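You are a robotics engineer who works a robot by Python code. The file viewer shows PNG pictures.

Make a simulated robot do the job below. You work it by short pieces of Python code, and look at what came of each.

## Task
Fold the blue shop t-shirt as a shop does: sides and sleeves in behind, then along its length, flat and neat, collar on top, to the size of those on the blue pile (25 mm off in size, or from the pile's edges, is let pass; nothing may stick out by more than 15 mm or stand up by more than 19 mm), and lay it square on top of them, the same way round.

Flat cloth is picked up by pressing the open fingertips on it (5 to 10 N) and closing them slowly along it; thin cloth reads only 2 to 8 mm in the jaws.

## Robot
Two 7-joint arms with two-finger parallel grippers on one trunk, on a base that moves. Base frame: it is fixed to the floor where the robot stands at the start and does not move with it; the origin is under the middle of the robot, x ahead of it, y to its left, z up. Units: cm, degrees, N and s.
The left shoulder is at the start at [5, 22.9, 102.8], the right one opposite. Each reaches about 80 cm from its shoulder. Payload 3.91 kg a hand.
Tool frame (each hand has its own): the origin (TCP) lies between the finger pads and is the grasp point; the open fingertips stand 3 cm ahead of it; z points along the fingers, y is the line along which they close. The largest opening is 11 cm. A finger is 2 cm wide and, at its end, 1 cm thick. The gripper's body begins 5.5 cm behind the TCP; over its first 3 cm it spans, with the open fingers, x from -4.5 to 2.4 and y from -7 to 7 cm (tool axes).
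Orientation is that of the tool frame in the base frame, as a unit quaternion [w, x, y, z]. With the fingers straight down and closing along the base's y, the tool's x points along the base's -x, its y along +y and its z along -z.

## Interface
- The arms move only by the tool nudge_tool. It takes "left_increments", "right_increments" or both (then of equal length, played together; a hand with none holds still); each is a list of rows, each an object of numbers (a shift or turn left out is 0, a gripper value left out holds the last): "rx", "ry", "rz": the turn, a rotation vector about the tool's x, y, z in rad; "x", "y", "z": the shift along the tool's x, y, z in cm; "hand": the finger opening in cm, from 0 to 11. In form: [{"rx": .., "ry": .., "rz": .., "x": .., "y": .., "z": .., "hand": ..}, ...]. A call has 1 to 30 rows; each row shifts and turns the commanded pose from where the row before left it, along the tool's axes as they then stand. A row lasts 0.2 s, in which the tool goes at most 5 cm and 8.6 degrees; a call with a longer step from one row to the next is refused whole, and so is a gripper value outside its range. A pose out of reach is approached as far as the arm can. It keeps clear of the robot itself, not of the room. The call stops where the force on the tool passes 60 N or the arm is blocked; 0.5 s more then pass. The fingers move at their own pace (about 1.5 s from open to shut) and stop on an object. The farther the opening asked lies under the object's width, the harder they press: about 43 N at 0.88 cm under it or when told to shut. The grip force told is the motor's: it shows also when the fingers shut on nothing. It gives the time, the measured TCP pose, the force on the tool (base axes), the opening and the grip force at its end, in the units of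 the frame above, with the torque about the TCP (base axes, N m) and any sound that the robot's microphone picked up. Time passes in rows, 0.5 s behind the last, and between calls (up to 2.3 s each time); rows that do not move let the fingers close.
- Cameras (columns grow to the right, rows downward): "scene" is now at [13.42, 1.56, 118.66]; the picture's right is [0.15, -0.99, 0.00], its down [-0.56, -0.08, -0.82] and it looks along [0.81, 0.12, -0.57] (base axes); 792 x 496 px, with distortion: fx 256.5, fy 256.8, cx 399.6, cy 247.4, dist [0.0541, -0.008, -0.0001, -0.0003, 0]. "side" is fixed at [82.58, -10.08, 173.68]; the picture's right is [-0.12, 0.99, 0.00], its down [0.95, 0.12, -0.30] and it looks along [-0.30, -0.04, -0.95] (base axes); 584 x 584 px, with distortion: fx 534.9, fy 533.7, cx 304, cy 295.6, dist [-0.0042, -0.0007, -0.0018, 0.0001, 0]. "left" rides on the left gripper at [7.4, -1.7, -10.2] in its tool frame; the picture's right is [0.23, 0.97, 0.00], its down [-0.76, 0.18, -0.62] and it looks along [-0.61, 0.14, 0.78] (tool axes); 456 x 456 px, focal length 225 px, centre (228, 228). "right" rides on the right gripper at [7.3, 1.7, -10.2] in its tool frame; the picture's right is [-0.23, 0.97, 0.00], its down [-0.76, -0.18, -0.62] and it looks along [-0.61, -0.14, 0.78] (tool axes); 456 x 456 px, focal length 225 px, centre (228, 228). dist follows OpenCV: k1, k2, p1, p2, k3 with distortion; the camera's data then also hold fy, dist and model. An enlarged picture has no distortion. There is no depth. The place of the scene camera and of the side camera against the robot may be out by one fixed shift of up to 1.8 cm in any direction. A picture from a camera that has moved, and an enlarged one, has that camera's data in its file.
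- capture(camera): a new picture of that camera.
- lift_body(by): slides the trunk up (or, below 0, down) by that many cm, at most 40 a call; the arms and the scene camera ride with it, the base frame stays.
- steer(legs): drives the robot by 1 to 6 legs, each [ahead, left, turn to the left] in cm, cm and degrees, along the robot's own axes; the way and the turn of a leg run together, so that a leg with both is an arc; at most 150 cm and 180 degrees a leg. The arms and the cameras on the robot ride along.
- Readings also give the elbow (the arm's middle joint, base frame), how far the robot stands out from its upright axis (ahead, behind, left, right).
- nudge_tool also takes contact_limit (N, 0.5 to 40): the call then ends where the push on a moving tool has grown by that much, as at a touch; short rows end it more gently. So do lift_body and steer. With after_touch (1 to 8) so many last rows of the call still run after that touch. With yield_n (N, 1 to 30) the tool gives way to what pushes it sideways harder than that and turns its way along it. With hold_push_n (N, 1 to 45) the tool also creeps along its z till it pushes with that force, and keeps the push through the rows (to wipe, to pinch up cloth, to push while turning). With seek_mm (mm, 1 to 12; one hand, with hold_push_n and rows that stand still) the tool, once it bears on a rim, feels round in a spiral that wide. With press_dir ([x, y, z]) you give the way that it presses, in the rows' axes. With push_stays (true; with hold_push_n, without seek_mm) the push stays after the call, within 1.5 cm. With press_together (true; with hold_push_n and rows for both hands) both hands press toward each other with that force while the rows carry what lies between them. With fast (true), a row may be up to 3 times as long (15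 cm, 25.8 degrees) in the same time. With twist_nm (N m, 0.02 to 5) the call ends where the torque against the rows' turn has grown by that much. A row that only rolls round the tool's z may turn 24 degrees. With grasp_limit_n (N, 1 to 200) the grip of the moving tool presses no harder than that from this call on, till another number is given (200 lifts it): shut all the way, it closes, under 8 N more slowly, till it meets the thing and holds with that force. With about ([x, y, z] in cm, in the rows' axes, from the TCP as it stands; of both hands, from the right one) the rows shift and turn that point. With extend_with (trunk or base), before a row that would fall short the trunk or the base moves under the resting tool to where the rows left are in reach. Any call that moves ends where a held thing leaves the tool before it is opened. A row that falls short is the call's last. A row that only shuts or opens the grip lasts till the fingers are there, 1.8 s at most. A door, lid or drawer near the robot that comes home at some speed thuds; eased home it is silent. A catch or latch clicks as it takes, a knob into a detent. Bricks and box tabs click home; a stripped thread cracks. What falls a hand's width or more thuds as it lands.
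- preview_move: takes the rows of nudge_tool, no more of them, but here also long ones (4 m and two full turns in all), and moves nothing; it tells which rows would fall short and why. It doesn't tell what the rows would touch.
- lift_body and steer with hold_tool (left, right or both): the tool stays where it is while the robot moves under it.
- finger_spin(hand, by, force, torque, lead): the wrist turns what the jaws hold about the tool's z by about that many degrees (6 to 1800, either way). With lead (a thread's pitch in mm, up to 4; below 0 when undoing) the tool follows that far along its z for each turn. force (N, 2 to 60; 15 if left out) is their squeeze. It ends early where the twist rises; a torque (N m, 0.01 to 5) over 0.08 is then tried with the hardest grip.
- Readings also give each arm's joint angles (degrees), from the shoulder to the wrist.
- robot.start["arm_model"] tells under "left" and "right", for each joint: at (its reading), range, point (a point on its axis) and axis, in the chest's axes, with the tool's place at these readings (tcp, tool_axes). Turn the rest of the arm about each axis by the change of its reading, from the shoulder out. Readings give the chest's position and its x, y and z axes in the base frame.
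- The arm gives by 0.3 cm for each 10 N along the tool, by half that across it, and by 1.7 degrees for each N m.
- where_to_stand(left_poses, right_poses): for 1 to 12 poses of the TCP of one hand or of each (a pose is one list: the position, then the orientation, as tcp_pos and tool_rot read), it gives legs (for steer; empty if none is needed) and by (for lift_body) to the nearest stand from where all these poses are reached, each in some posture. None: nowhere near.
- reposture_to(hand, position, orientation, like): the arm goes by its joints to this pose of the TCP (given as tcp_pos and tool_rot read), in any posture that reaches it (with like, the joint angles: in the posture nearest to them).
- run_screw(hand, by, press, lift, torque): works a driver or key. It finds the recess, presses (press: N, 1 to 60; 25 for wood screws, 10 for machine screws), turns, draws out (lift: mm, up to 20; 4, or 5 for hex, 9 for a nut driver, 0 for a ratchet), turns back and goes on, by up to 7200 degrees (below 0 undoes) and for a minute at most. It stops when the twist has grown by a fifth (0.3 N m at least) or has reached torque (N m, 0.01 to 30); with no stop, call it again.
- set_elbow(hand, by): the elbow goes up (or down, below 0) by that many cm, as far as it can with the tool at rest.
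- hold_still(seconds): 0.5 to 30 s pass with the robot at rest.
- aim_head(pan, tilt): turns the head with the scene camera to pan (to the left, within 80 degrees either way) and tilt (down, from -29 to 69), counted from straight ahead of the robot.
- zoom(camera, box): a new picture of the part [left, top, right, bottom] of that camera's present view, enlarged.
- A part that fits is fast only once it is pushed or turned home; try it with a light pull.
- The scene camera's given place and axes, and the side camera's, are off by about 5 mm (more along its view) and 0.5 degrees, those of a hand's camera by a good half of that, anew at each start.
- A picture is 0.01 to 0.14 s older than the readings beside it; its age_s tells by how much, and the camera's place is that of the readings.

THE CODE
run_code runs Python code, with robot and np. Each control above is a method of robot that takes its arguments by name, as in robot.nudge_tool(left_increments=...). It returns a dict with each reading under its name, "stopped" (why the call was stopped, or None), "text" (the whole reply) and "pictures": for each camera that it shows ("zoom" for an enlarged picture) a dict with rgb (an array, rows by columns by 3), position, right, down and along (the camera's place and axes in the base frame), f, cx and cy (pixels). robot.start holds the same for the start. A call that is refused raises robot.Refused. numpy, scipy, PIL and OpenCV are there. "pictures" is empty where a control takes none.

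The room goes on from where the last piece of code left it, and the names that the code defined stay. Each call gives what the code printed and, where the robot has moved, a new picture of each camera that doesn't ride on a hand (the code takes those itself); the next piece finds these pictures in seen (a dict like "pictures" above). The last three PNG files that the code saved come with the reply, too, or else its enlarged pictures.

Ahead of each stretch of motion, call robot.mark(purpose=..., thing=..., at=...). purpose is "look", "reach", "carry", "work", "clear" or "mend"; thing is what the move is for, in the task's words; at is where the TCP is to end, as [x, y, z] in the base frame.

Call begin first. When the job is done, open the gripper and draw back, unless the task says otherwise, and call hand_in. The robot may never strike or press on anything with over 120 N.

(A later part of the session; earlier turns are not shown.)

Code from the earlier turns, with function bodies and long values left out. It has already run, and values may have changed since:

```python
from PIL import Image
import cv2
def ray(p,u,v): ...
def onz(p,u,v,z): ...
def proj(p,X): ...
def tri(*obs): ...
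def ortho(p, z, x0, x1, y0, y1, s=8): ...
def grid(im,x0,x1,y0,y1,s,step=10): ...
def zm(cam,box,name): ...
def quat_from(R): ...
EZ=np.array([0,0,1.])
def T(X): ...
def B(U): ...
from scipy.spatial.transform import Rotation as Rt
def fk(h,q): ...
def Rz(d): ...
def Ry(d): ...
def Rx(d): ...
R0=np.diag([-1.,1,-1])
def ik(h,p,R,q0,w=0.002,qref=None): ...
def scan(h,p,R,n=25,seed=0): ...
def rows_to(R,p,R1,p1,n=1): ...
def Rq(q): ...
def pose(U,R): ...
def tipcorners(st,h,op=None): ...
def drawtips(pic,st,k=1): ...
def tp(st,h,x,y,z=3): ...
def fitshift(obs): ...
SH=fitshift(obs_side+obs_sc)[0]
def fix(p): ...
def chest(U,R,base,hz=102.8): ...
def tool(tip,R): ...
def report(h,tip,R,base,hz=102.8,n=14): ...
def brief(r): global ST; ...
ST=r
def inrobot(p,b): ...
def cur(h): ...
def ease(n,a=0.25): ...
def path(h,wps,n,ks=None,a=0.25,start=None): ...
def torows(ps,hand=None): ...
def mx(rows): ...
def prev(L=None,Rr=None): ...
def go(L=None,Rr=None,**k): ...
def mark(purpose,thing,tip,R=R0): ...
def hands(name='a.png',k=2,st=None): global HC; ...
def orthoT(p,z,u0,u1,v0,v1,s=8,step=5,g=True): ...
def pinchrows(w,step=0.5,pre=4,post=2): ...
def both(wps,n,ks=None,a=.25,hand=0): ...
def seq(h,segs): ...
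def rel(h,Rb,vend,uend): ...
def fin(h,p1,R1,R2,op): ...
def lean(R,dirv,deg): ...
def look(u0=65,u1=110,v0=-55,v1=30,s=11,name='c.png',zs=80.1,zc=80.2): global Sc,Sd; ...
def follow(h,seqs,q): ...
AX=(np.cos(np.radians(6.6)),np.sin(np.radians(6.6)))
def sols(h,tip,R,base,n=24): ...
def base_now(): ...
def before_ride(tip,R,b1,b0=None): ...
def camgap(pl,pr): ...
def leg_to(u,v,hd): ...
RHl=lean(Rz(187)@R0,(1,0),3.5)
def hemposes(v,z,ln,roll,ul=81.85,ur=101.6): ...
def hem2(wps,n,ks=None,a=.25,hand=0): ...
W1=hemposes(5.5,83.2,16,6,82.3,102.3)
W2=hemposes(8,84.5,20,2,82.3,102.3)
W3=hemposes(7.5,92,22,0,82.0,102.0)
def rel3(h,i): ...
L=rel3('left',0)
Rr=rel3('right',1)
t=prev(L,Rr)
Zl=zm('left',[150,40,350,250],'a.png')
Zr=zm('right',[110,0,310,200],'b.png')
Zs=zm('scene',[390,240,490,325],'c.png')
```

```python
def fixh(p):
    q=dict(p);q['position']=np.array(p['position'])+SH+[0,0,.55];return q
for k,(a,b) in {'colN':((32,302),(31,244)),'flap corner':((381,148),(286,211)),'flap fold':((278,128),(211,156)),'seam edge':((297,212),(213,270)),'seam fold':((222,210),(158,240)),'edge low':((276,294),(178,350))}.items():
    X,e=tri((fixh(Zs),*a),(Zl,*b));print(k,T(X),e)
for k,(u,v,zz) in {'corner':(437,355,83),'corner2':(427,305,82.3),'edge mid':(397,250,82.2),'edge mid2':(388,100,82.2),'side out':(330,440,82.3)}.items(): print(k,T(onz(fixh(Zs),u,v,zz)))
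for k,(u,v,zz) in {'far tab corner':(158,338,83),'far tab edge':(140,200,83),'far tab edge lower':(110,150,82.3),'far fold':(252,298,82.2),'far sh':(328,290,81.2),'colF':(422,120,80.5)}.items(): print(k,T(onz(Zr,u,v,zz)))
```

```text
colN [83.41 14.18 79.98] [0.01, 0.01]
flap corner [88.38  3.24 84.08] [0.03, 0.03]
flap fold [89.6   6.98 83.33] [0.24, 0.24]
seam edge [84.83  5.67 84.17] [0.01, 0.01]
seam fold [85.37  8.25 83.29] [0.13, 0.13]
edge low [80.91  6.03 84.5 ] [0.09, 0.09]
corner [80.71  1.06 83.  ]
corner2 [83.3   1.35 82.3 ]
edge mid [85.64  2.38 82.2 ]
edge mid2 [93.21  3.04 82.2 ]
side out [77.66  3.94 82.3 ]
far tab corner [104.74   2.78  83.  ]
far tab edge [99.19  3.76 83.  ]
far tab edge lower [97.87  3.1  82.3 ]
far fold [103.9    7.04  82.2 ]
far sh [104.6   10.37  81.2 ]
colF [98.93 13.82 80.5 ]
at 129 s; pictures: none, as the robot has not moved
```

```python
def chain2(segs):
    sl,sr=cur('left'),cur('right');L=[];Rr=[];g=99
    for wps,n,hand,ks,a in segs:
        W=[hemposes(*w) for w in wps]
        pl=path('left',[w[0] for w in W],n,ks,a,start=sl);pr=path('right',[w[1] for w in W],n,ks,a,start=sr)
        g=min(g,camgap(pl,pr).min());L+=torows(pl,hand);Rr+=torows(pr,hand);sl,sr=pl[-1],pr[-1]
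    print('gap',g);return L,Rr
for ln in (20,23,26):
    L,Rr=chain2([([(0,87.5,ln,0,81.5,101.3),(-1.3,82.25,ln,0,81.5,101.3)],9,0.6,[0,.6,1],.25),
      ([(12.6,82.1,ln,0,81.2,101.3)],14,0.6,None,.15),([(12.6,87.5,ln,0,81.2,101.3)],4,0.6,None,.25)])
    t=prev(L,Rr)
    if 'every row' in t:
        mark('work','blue t-shirt, smooth the hem flat',[81.2,12.5,82.1],RHl)
        r=go(L,Rr);break
look(70,110,-32,28,14)
hands()
Za=zm('scene',[370,215,610,365],'b.png')
```

```text
gap 8.0
L 27 (np.float64(2.42), np.float64(0.5))
R 27 (np.float64(2.37), np.float64(0.4))
every row is in reach
t 134.7 stopped: None | base u,v,head 37.3 1.8 9.5 chest z 102.73 out [67.0, 30.0, 38.0, 30.0]
  left tip [81.19, 12.42, 87.55] z-ax [0.4, 0.01, -0.92] y-ax [0.11, -0.99, 0.04] open 0.55 grip 0.1 F [0.1, -0.1, -0.3] elbow [61.0, 37.0, 120.0] q [127.0, 18.3, -119.2, 113.8, -87.5, 58.8, 89.6]
  right tip [101.27, 12.82, 87.62] z-ax [0.29, -0.0, -0.96] y-ax [-0.11, 0.99, -0.04] open 0.62 grip 0.1 F [0.1, 0.2, -0.4] elbow [75.0, -10.0, 107.0] q [99.5, -5.7, -99.0, 37.8, -89.9, 81.4, -133.5]
  >> left joints allow a turn about the tool's z of: [260.0, -80.0] | right joints allow a turn about the tool's z of: [300.0, -30.0] | stops so far: 2
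at 135 s; pictures: scene, side, c.png, a.png, b.png
```

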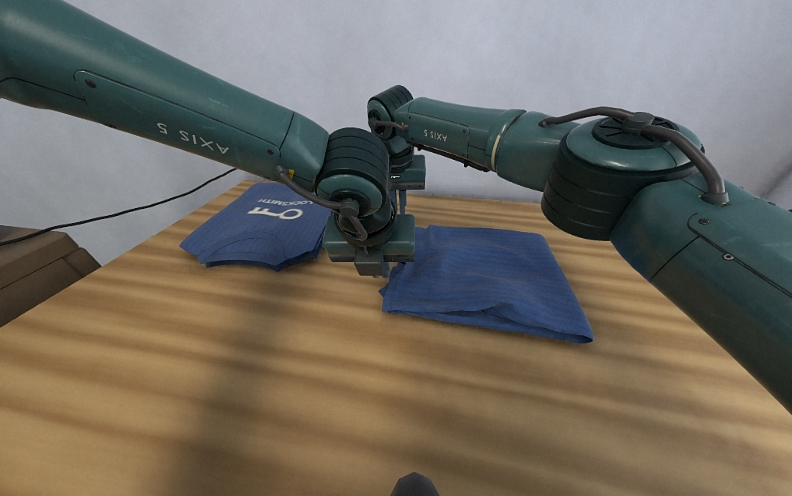

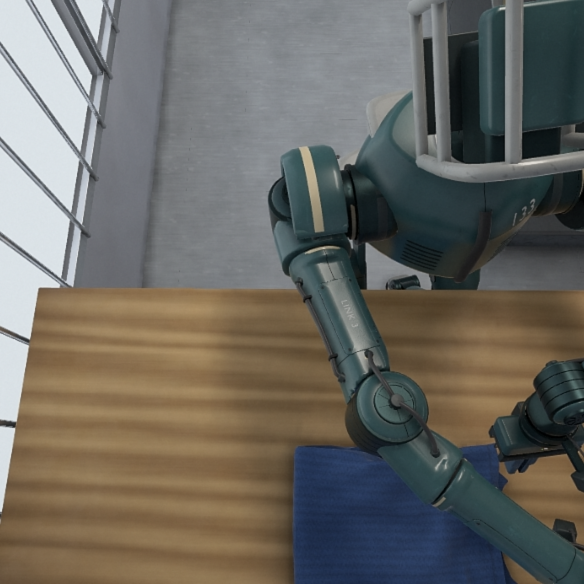

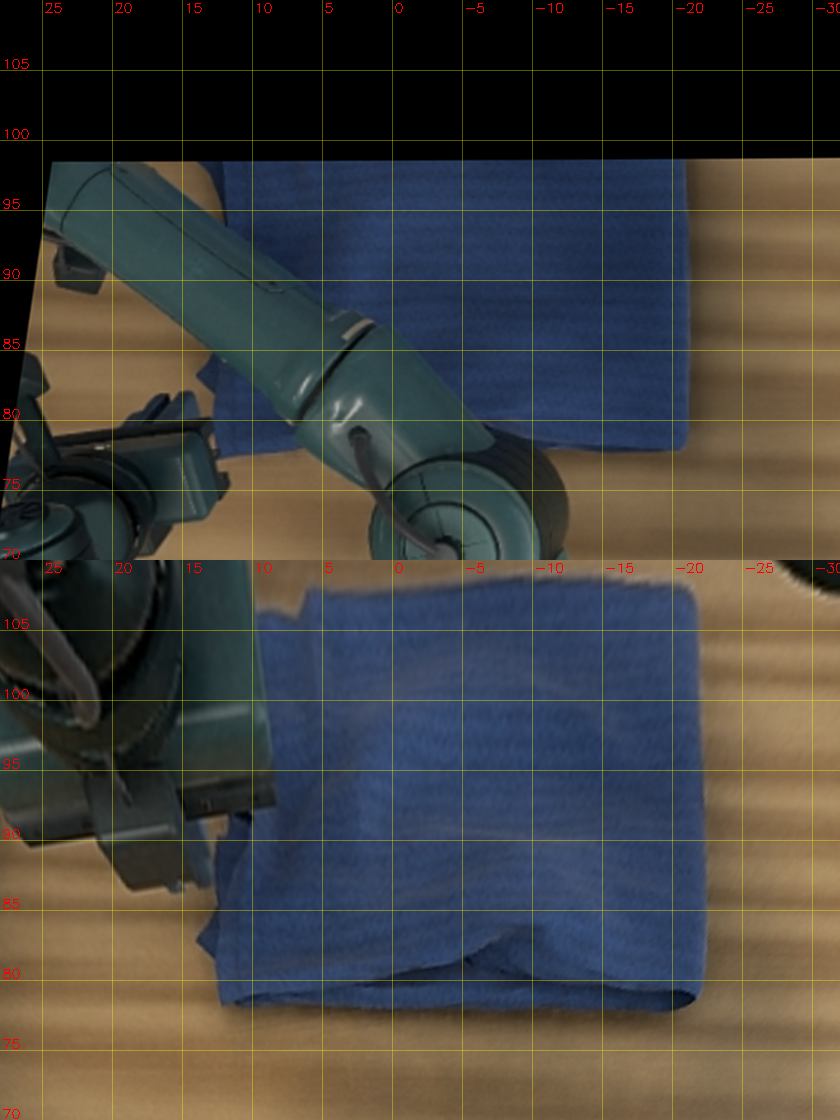

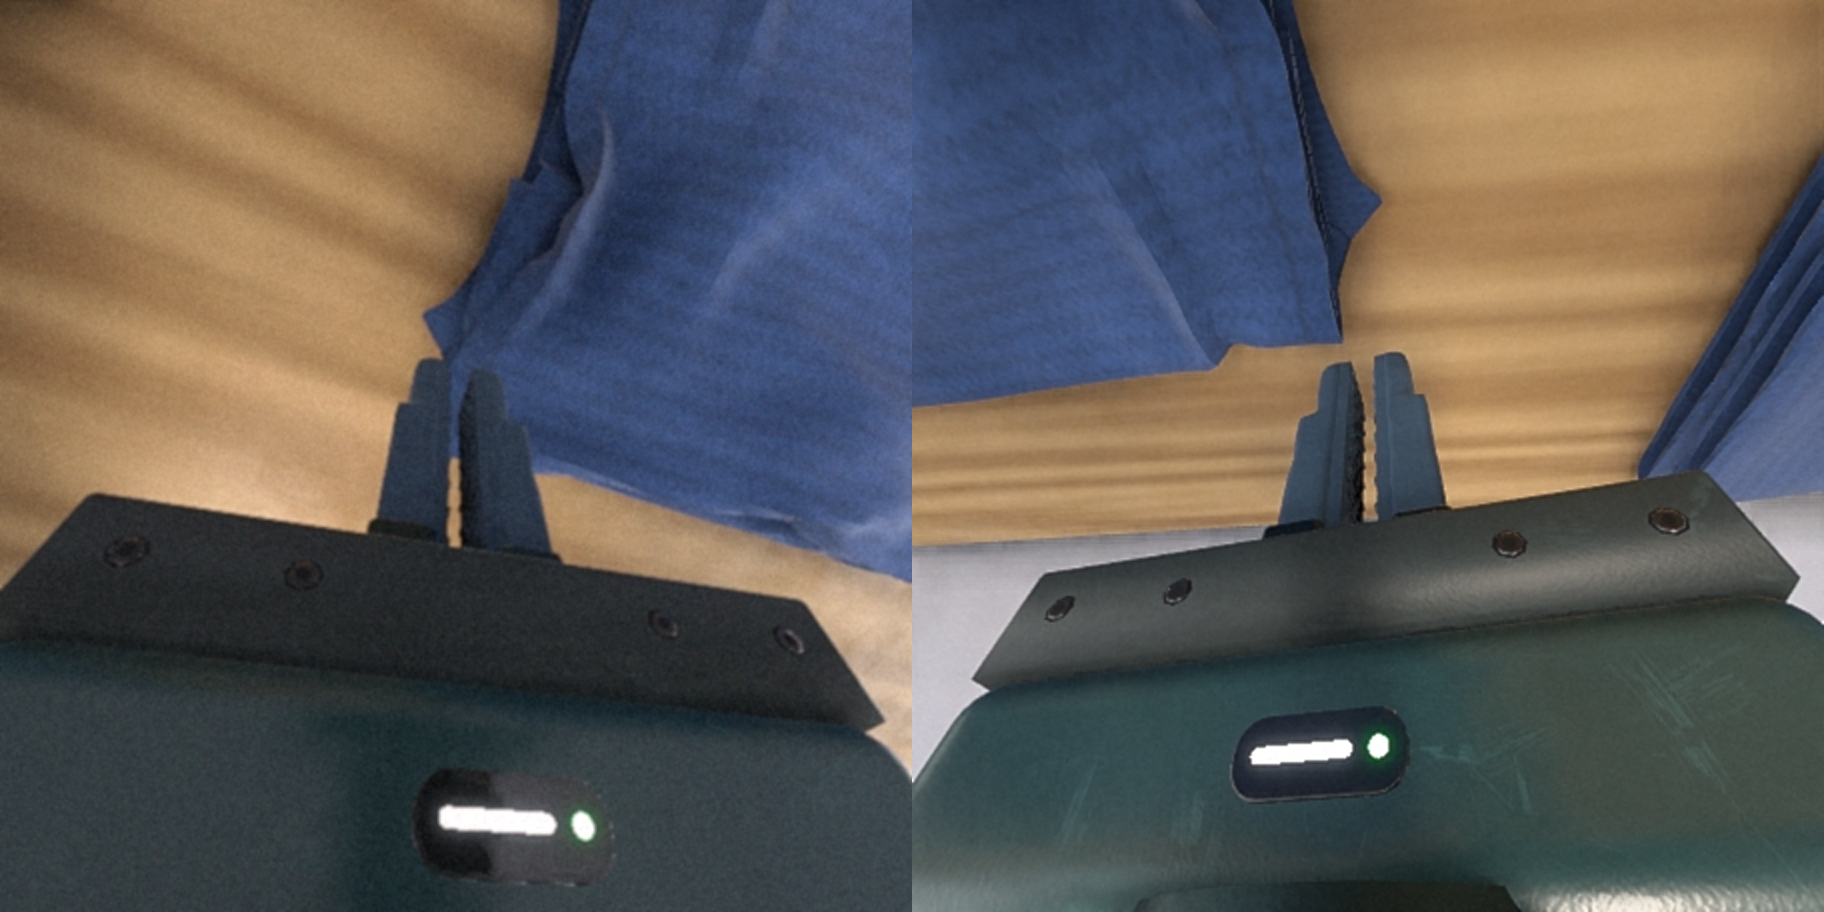

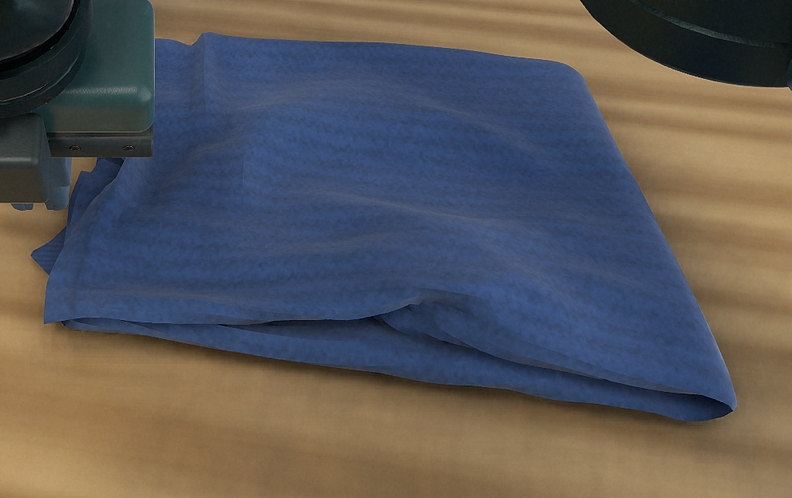

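```python
Image.fromarray(np.hstack([orthoT(HC['left'],81.2,74,98,-2,18,25,2),orthoT(HC['right'],81.2,86,110,-2,18,25,2)])).save('a.png')
Zs=zm('scene',[370,260,490,335],'b.png')
Zq=zm('side',[450,420,540,510],'c.png')
print(T(onz(HC['right'],(1341-912)/2,342/2,81.6)),T(onz(HC['right'],(1382-912)/2,201/2,80.5)),T(onz(HC['left'],423/2,317/2,80.4)))
```

```text
[104.43  11.46  81.6 ] [98.84 13.87 80.5 ] [83.27 13.96 80.4 ]
at 135 s; pictures: a.png, b.png, c.png
```

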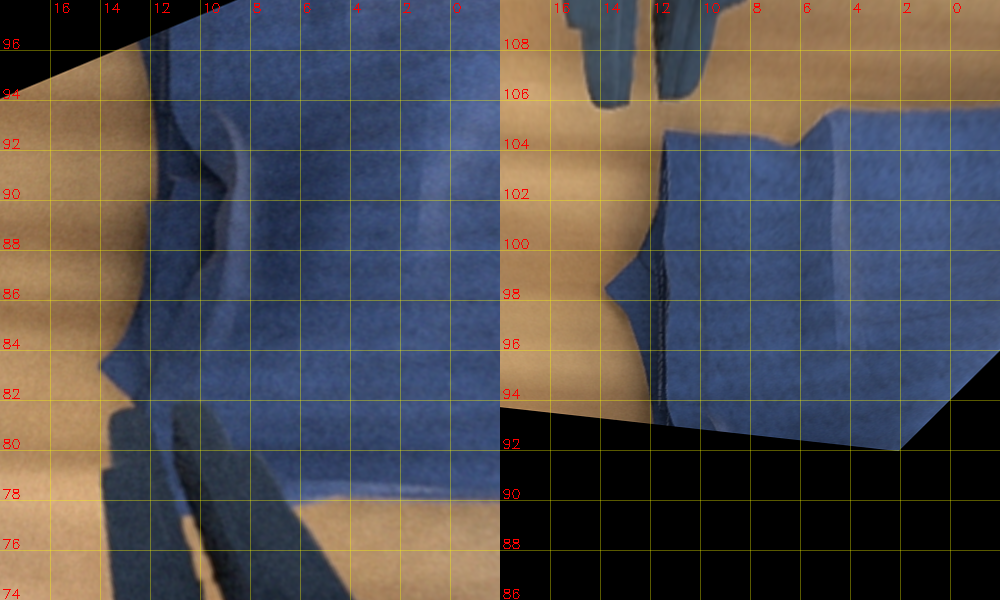

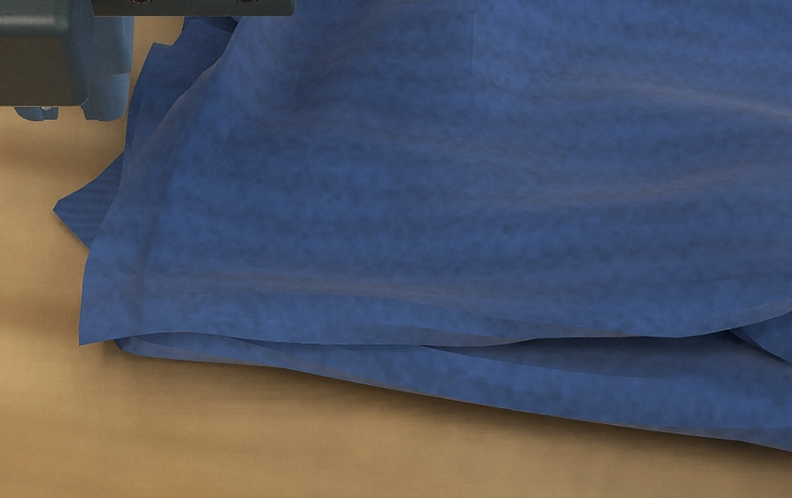

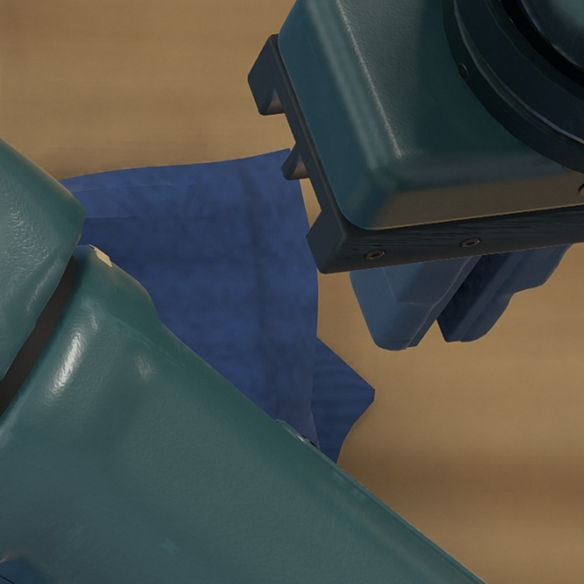

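```python
def stand_of(r):
    if r['legs'] is None: return None
    u,v,h=base_now()
    for a,l,t in r['legs']:
        d=Rz(h+t/2)@[a,l,0];u+=d[0];v+=d[1];h+=t
    return (round(float(u),1),round(float(v),1),round(float(h),1),r['by'])
RFl=Rz(96)@R0;RFr=Rz(-84)@R0
for uu in (100,105,110,113,116):
    r=robot.where_to_stand(left_poses=[pose([uu-1,57,110],lean(RFl,AX,85))],right_poses=[pose([uu+1,35,110],lean(RFr,AX,85))]);print('pair',uu,stand_of(r))
for (uu,vv) in ((95,70),(100,70),(105,70),(90,85),(80,95),(70,100),(60,110),(50,110),(110,60),(114,55)):
    r=robot.where_to_stand(left_poses=[pose([uu,vv,110],lean(RFl,(uu-35,vv-45),85))]);print('left',uu,vv,stand_of(r))
for (uu,vv) in ((110,35),(115,35),(120,35),(110,50),(100,65),(90,70)):
    r=robot.where_to_stand(right_poses=[pose([uu,vv,110],lean(RFr,(uu-45,vv),85))]);print('right',uu,vv,stand_of(r))
```

```text
pair 100 (34.9, 16.6, 9.5, 0.0)
pair 105 None
pair 110 None
pair 113 None
pair 116 None
left 95 70 (34.9, 16.6, 9.5, 0.0)
left 100 70 (34.9, 16.6, -5.5, 0.0)
left 105 70 (34.9, 16.6, -5.5, 10.0)
left 90 85 (34.9, 16.6, -5.5, 0.0)
left 80 95 (34.9, 16.6, -5.5, 10.0)
left 70 100 (34.9, 16.6, -5.5, 0.0)
left 60 110 (34.9, 16.6, 9.5, 10.0)
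left 50 110 (34.9, 16.6, 9.5, 10.0)
left 110 60 (34.9, 16.6, -5.5, 10.0)
left 114 55 (34.9, 16.6, -5.5, 10.0)
right 110 35 (28.7, 8.0, 69.5, 0.0)
right 115 35 (28.7, 8.0, 99.5, 0.0)
right 120 35 (34.9, 16.6, 99.5, -10.0)
right 110 50 (34.9, 16.6, 99.5, -10.0)
right 100 65 (34.9, 16.6, 99.5, -10.0)
right 90 70 (28.7, 8.0, 99.5, 0.0)
at 135 s; pictures: scene, side
```

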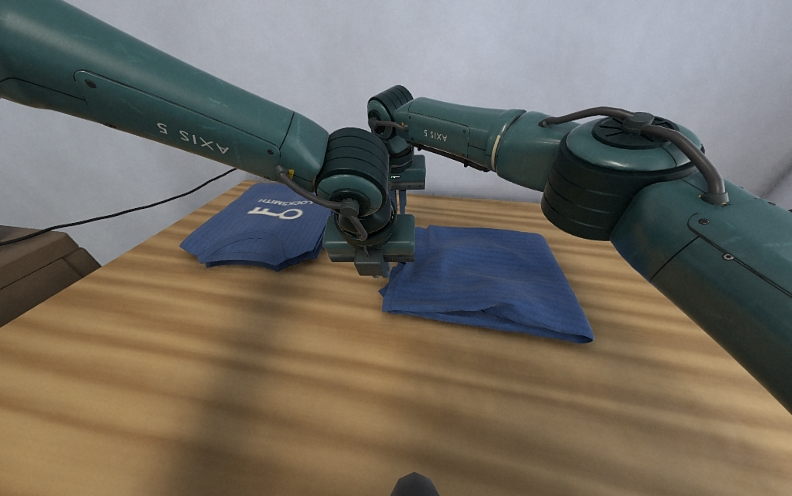

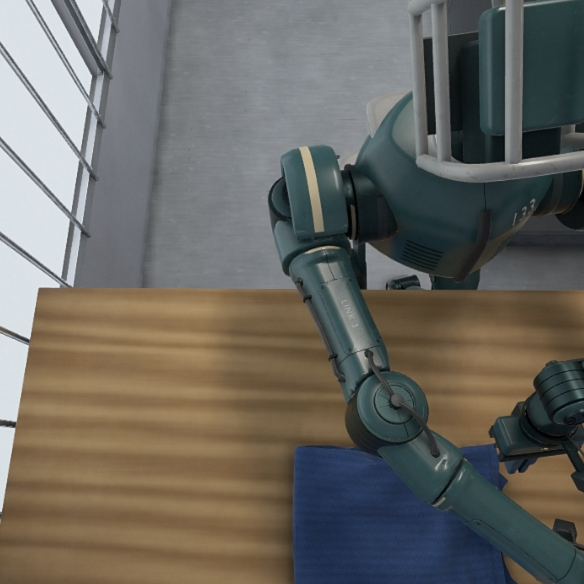

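```python
mark('reach','blue t-shirt, shoulder corners',[81.7,9,81],RHl)
r=robot.steer(legs=[leg_to(36.0,15.5,11)],hold_tool='both');brief(r)
def edgeR(h,phi,tl=3):
    # closing axis across the shoulder edge; phi: outer finger lower
    yaw=20 if h=='left' else -20
    base=Rz(180)@R0 if h=='left' else R0
    return Rz(yaw)@Rx(-phi)@Ry(-tl if h=='left' else tl)@base
nL=Rz(20)@[0,1,0];nR=Rz(-20)@[0,1,0]
W8=8.4
# inner face of the outer finger about 0.6 cm outside the hem edge
cL=np.array([80.2,13.1,0])-nL*W8/2;cR=np.array([102.7,12.5,0])-nR*W8/2
print(cL,cR)
pl=path('left',[(cL+[0,0,84.3],edgeR('left',6))],9);pr=path('right',[(cR+[0,0,84.3],edgeR('right',6))],9)
print(camgap(pl,pr))
L=torows(pl,W8);Rr=torows(pr,W8);t=prev(L,Rr)
```

```text
t 138.2 stopped: None | base u,v,head 36.1 15.6 11.5 chest z 102.74 out [65.0, 30.0, 30.0, 40.0]
  left tip [81.18, 12.61, 87.44] z-ax [0.4, 0.0, -0.92] y-ax [0.11, -0.99, 0.04] open 0.55 grip 0.1 F [-0.0, -0.3, 0.1] elbow [63.0, 39.0, 118.0] q [122.1, -6.3, -111.7, 92.7, -81.7, 62.9, 92.2]
  right tip [101.3, 13.07, 87.59] z-ax [0.29, -0.0, -0.96] y-ax [-0.12, 0.99, -0.04] open 0.62 grip 0.1 F [0.1, -0.0, 0.1] elbow [76.0, -10.0, 109.0] q [103.0, 22.1, -102.2, 65.7, -89.7, 78.8, -132.2]
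  >> stops so far: 2
[81.64  9.15  0.  ] [101.26   8.55   0.  ]
[8.  7.9 7.5 7.1 6.9 6.8 7.  7.4 7.7 7.8]
L 9 (np.float64(0.68), np.float64(3.5))
R 9 (np.float64(0.82), np.float64(5.1))
every row is in reach
at 138 s; pictures: scene, side
```

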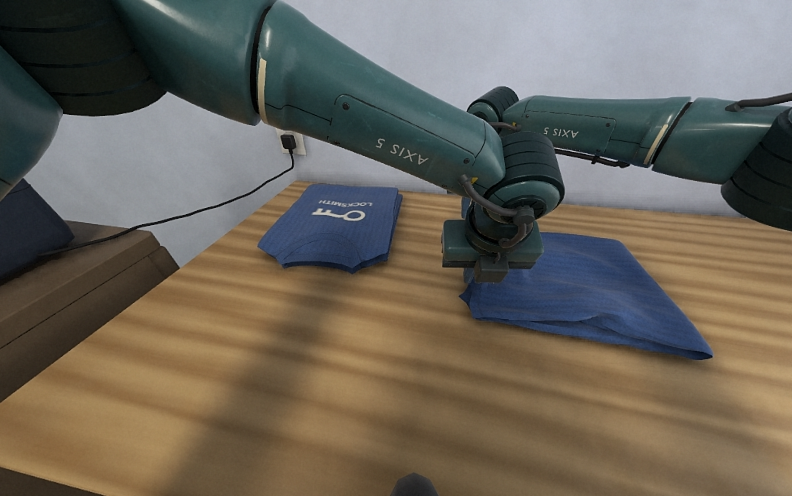

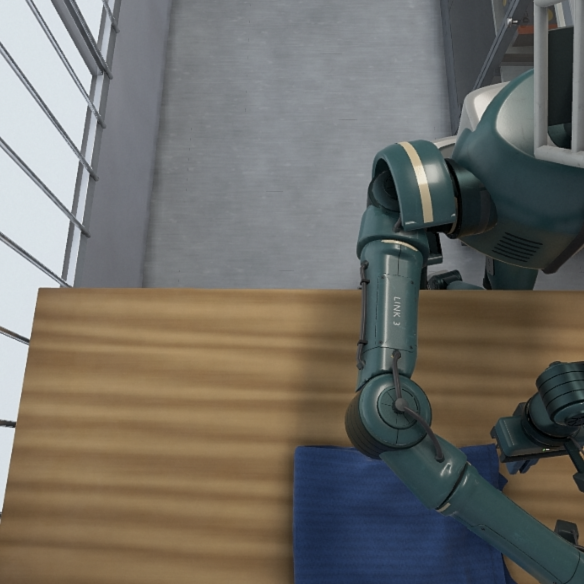

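```python
Z8=zm('scene',[250,175,415,280],'c.png')
r=go(L,Rr)
hands()
def foot(im,h,st,tip,R,w,u1,v1,s):
    for sg in(1,-1):
        c=np.array([tip+R@[x,sg*y,0] for x,y in((-1,w/2),(1,w/2),(1,w/2+1),(-1,w/2+1))])
        cv2.polylines(im,[np.stack([(v1-c[:,1])*s,(u1-c[:,0])*s],1).astype(np.int32)],True,(255,0,0),1)
    return im
a=foot(orthoT(HC['left'],81.3,74,94,-2,18,25,2),'left',ST,cL,edgeR('left',6),W8,94,18,25)
b=foot(orthoT(HC['right'],81.3,90,110,-2,18,25,2),'right',ST,cR,edgeR('right',6),W8,110,18,25)
Image.fromarray(np.hstack([a,b])).save('b.png')
```

```text
t 140.5 stopped: None | base u,v,head 36.1 15.6 11.5 chest z 102.74 out [69.0, 30.0, 30.0, 33.0]
  left tip [81.6, 9.15, 84.29] z-ax [0.08, -0.08, -0.99] y-ax [0.34, -0.94, 0.1] open 8.37 grip 0.1 F [-0.4, -0.4, 0.0] elbow [66.0, 37.0, 112.0] q [109.6, -11.4, -108.0, 71.5, -66.6, 70.6, 86.2]
  right tip [101.27, 8.51, 84.34] z-ax [-0.08, -0.08, -0.99] y-ax [0.34, 0.93, -0.1] open 8.37 grip 0.1 F [0.2, -0.3, -0.1] elbow [76.0, -3.0, 106.0] q [96.3, 10.3, -101.6, 30.2, -79.4, 96.5, -129.3]
  >> left joints allow a turn about the tool's z of: [260.0, -90.0] | right joints allow a turn about the tool's z of: [300.0, -40.0] | stops so far: 2
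at 140 s; pictures: scene, side, c.png, a.png, b.png
```

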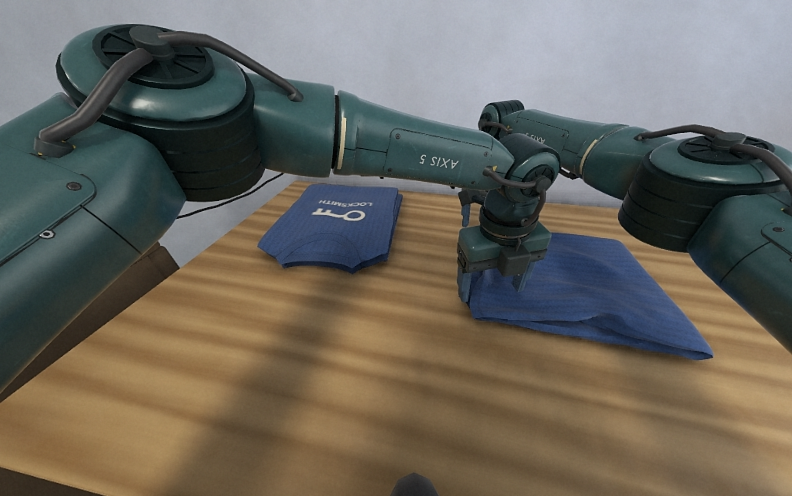

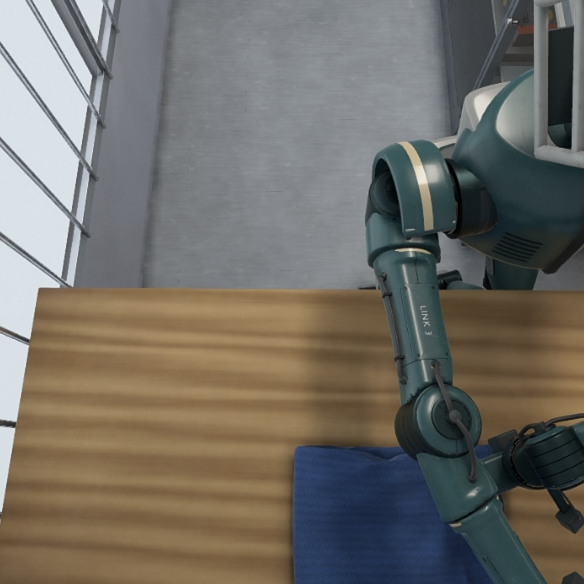

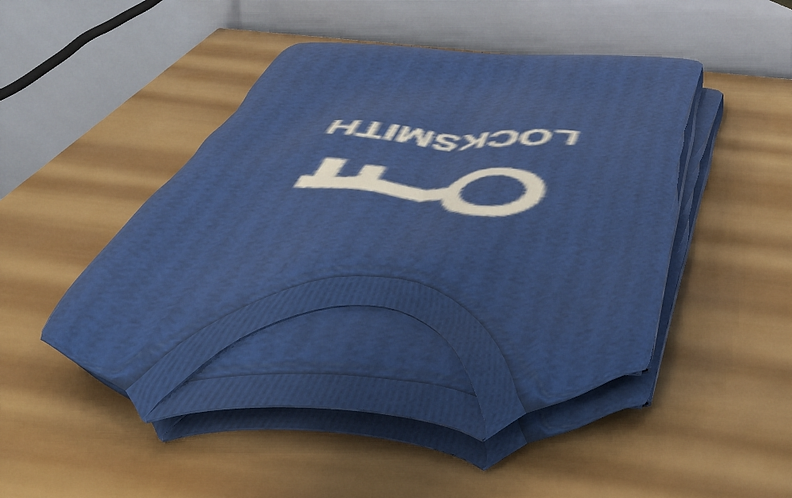

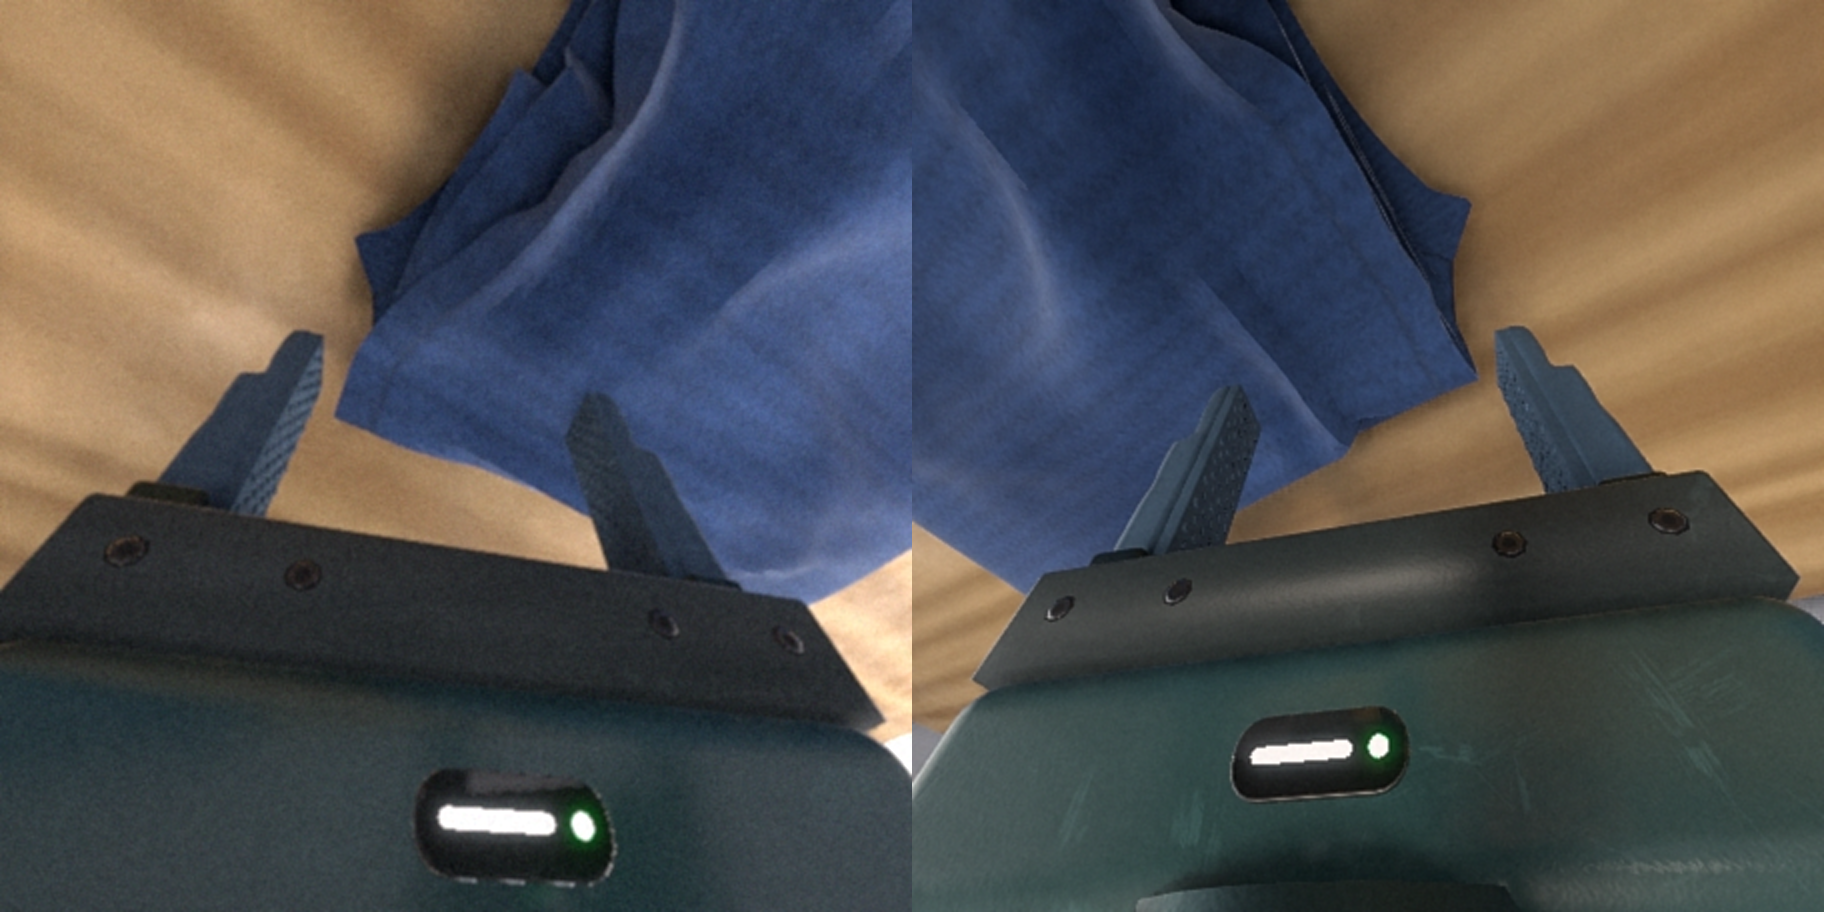

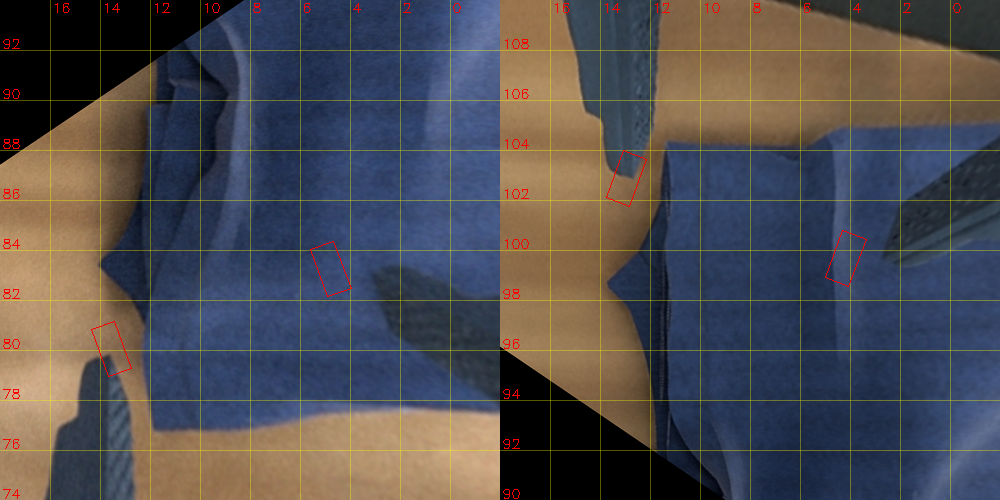

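```python
WL,WR=8.0,7.3
cL=np.array([80.3,12.95,0])-nL*WL/2;cR=np.array([102.5,12.25,0])-nR*WR/2
pl=path('left',[(cL+[0,0,81.4],edgeR('left',6.2))],5);pr=path('right',[(cR+[0,0,81.4],edgeR('right',6.8))],5)
r=go(torows(pl,WL),torows(pr,WR))
mark('work','blue t-shirt, pinch both shoulders with all layers',cL+[0,0,80.8],edgeR('left',6))
rows=[dict() for _ in range(6)]
r=go(rows,rows,hold_push_n=12)
def bal(r):
    for h,nn in(('left',nL),('right',nR)):
        F=T(r[h+'_wrist_force']);M=T(r[h+'_moment'])*100;p,R=cur(h)
        Mt=M-np.cross(3*R[:,2],F)   # about the fingertips' middle
        ax=np.cross(nn,EZ)
        print(h,'F',F,'centre of pressure toward outer finger %.2f cm'%(Mt@ax/F[2]),'tip z %.2f'%p[2])
bal(r)
hands()
```

```text
t 141.8 stopped: None | base u,v,head 36.1 15.6 11.5 chest z 102.75 out [70.0, 30.0, 30.0, 31.0]
  left tip [81.75, 9.18, 81.42] z-ax [0.09, -0.09, -0.99] y-ax [0.34, -0.93, 0.11] open 7.96 grip 0.1 F [-0.0, -0.3, 0.6] elbow [66.0, 37.0, 111.0] q [107.1, -11.5, -110.3, 72.5, -69.0, 67.0, 87.3]
  right tip [101.18, 8.87, 81.38] z-ax [-0.1, -0.09, -0.99] y-ax [0.34, 0.93, -0.12] open 7.28 grip 0.1 F [0.4, -0.1, 0.1] elbow [76.0, -2.0, 104.0] q [93.1, 8.0, -102.1, 26.5, -80.0, 95.1, -130.6]
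  >> left joints allow a turn about the tool's z of: [260.0, -90.0] | right joints allow a turn about the tool's z of: [300.0, -40.0] | stops so far: 2
t 143.2 stopped: None | base u,v,head 36.1 15.6 11.5 chest z 102.77 out [69.0, 30.0, 30.0, 32.0]
  left tip [81.75, 9.17, 80.84] z-ax [0.09, -0.08, -0.99] y-ax [0.34, -0.93, 0.1] open 7.96 grip 0.1 F [-1.0, 0.7, 11.7] elbow [66.0, 37.0, 110.0] q [106.3, -12.3, -110.8, 71.3, -69.2, 67.2, 87.0]
  right tip [101.18, 8.82, 80.74] z-ax [-0.08, -0.08, -0.99] y-ax [0.34, 0.93, -0.1] open 7.25 grip 0.1 F [-0.6, -0.0, 12.5] elbow [76.0, -3.0, 104.0] q [92.6, 9.4, -102.0, 28.9, -80.1, 93.4, -129.6]
  >> left joints allow a turn about the tool's z of: [260.0, -90.0] | right joints allow a turn about the tool's z of: [300.0, -40.0] | stops so far: 2
left F [-1.02  0.72 11.7 ] centre of pressure toward outer finger 3.83 cm tip z 80.84
right F [-0.61 -0.03 12.5 ] centre of pressure toward outer finger 3.39 cm tip z 80.74
at 143 s; pictures: scene, side, a.png
```

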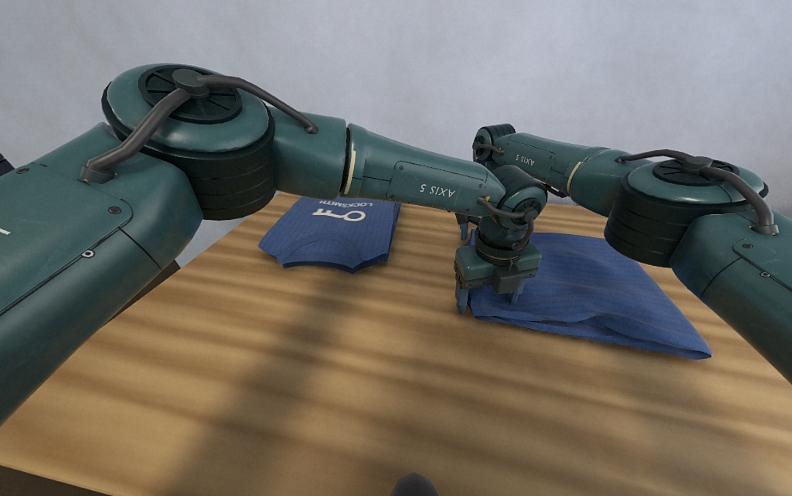

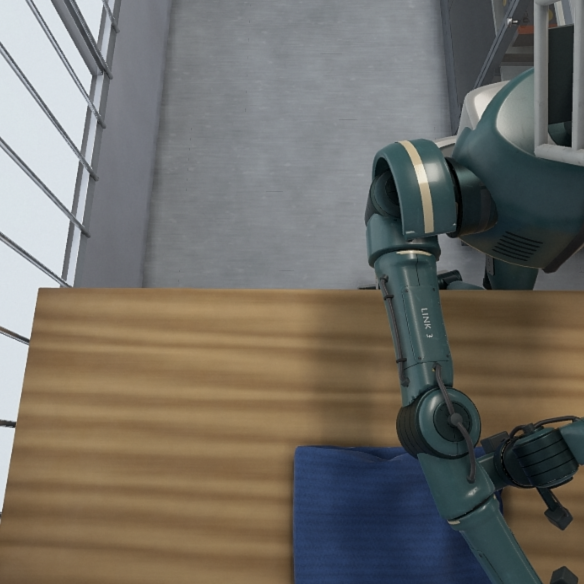

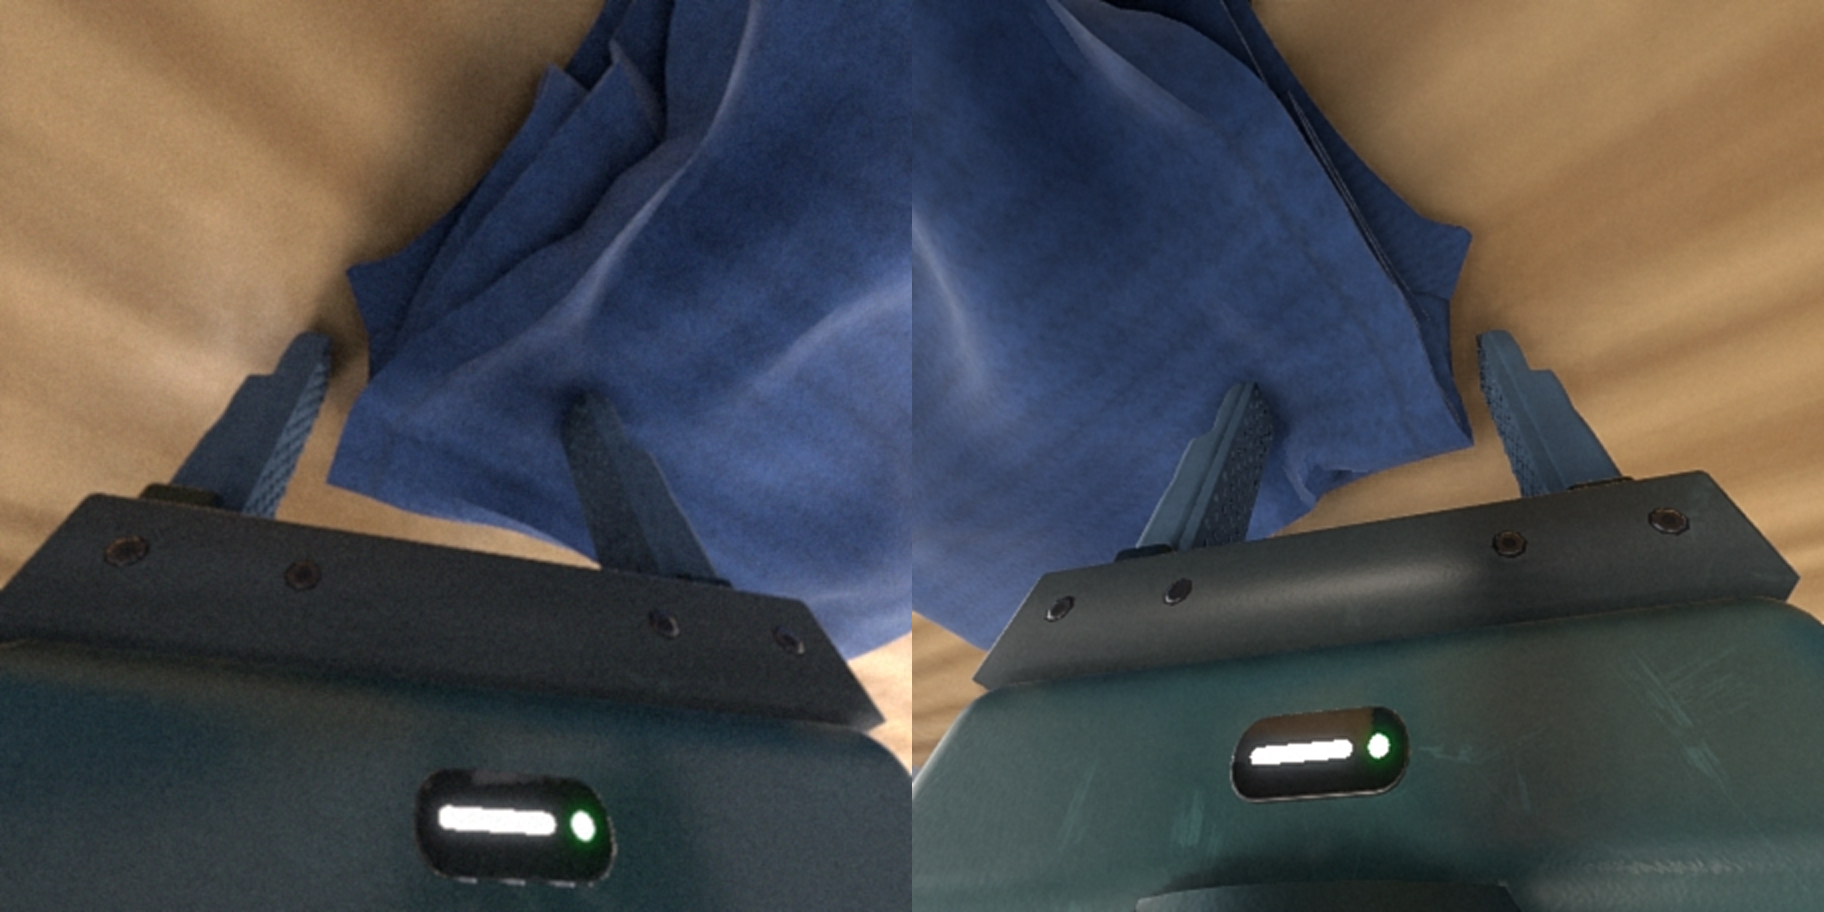

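```python
def rollrows(h,dphis,hands_=None):
    nn=nL if h=='left' else nR
    p,R=cur(h);ps=[(p,R)];tot=0
    for d in dphis:
        tot+=d;ps.append((p,Rt.from_rotvec(-np.radians(tot)*np.cross(nn,EZ)).as_matrix()@R))
    return torows(ps,hands_)
# check sign: positive dphi lowers the outer finger
p,R=cur('left');Rn=Rt.from_rotvec(-np.radians(5)*np.cross(nL,EZ)).as_matrix();print(Rn@nL)
d=[-.8,-.8,0,0,0]
r=go(rollrows('left',d),rollrows('right',d),hold_push_n=12);bal(r)
```

```text
[-0.34  0.94 -0.09]
t 144.6 stopped: None | base u,v,head 36.1 15.6 11.5 chest z 102.76 out [69.0, 30.0, 30.0, 33.0]
  left tip [81.78, 9.16, 80.78] z-ax [0.09, -0.06, -0.99] y-ax [0.34, -0.93, 0.09] open 7.98 grip 0.4 F [-2.3, 2.3, 11.1] elbow [66.0, 36.0, 110.0] q [106.3, -13.1, -111.0, 70.4, -69.0, 68.1, 87.0]
  right tip [101.17, 8.81, 80.65] z-ax [-0.07, -0.07, -1.0] y-ax [0.34, 0.94, -0.09] open 7.28 grip 0.0 F [1.9, 1.4, 12.6] elbow [76.0, -4.0, 104.0] q [92.8, 11.3, -101.7, 32.2, -80.1, 92.1, -128.2]
  >> left joints allow a turn about the tool's z of: [260.0, -90.0] | right joints allow a turn about the tool's z of: [300.0, -40.0] | stops so far: 2
left F [-2.25  2.27 11.1 ] centre of pressure toward outer finger 0.57 cm tip z 80.78
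right F [ 1.87  1.39 12.6 ] centre of pressure toward outer finger 0.47 cm tip z 80.65
at 145 s; pictures: scene, side
```

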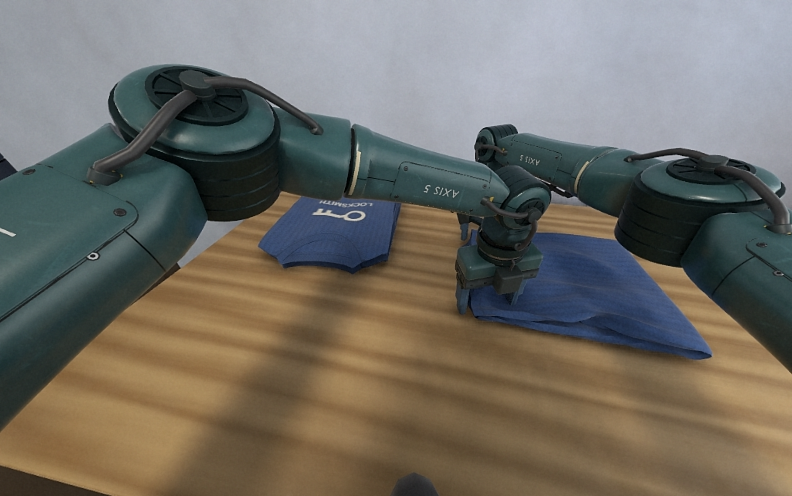

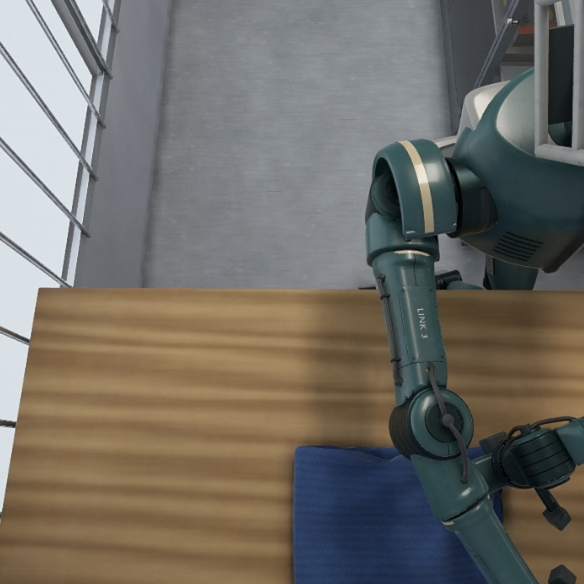

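```python
def closerows(h,w0,w1,n,hh):
    ws=np.linspace(w0,w1,n+1);ph=np.degrees(np.arcsin(hh/(ws+.8)))
    return rollrows(h,list(np.diff(ph)),[round(float(w),2) for w in ws[1:]])
L=closerows('left',8.0,4.0,11,.78);Rr=closerows('right',7.3,3.7,11,.72)
r=go(L,Rr,hold_push_n=12);bal(r)
hands()
Za=zm('scene',[430,265,540,335],'b.png')
```

```text
t 147.6 stopped: stopped in row 11 (left hand): the held thing left the tool; the commanded pose is now the measured one | base u,v,head 36.1 15.6 11.5 chest z 102.71 out [70.0, 30.0, 30.0, 30.0]
  left tip [81.96, 9.03, 80.91] z-ax [0.11, -0.13, -0.99] y-ax [0.34, -0.93, 0.16] open 3.98 grip 0.5 F [0.3, -0.2, 2.5] elbow [66.0, 38.0, 111.0] q [106.5, -10.2, -110.5, 74.4, -70.5, 63.8, 88.6]
  right tip [101.15, 8.87, 80.75] z-ax [-0.1, -0.13, -0.99] y-ax [0.34, 0.93, -0.16] open 3.69 grip 0.7 F [-1.6, -0.1, 2.6] elbow [76.0, -0.0, 103.0] q [92.1, 4.7, -103.2, 21.4, -81.2, 96.1, -132.5]
  >> left joints allow a turn about the tool's z of: [260.0, -90.0] | right joints allow a turn about the tool's z of: [300.0, -40.0] | stops so far: 2 | stopped in row 11 (left hand): the held thing left the tool; the commanded pose is now the measured one
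left F [ 0.28 -0.23  2.5 ] centre of pressure toward outer finger 0.48 cm tip z 80.91
right F [-1.62 -0.11  2.6 ] centre of pressure toward outer finger -2.03 cm tip z 80.75
at 148 s; pictures: scene, side, a.png, b.png
```

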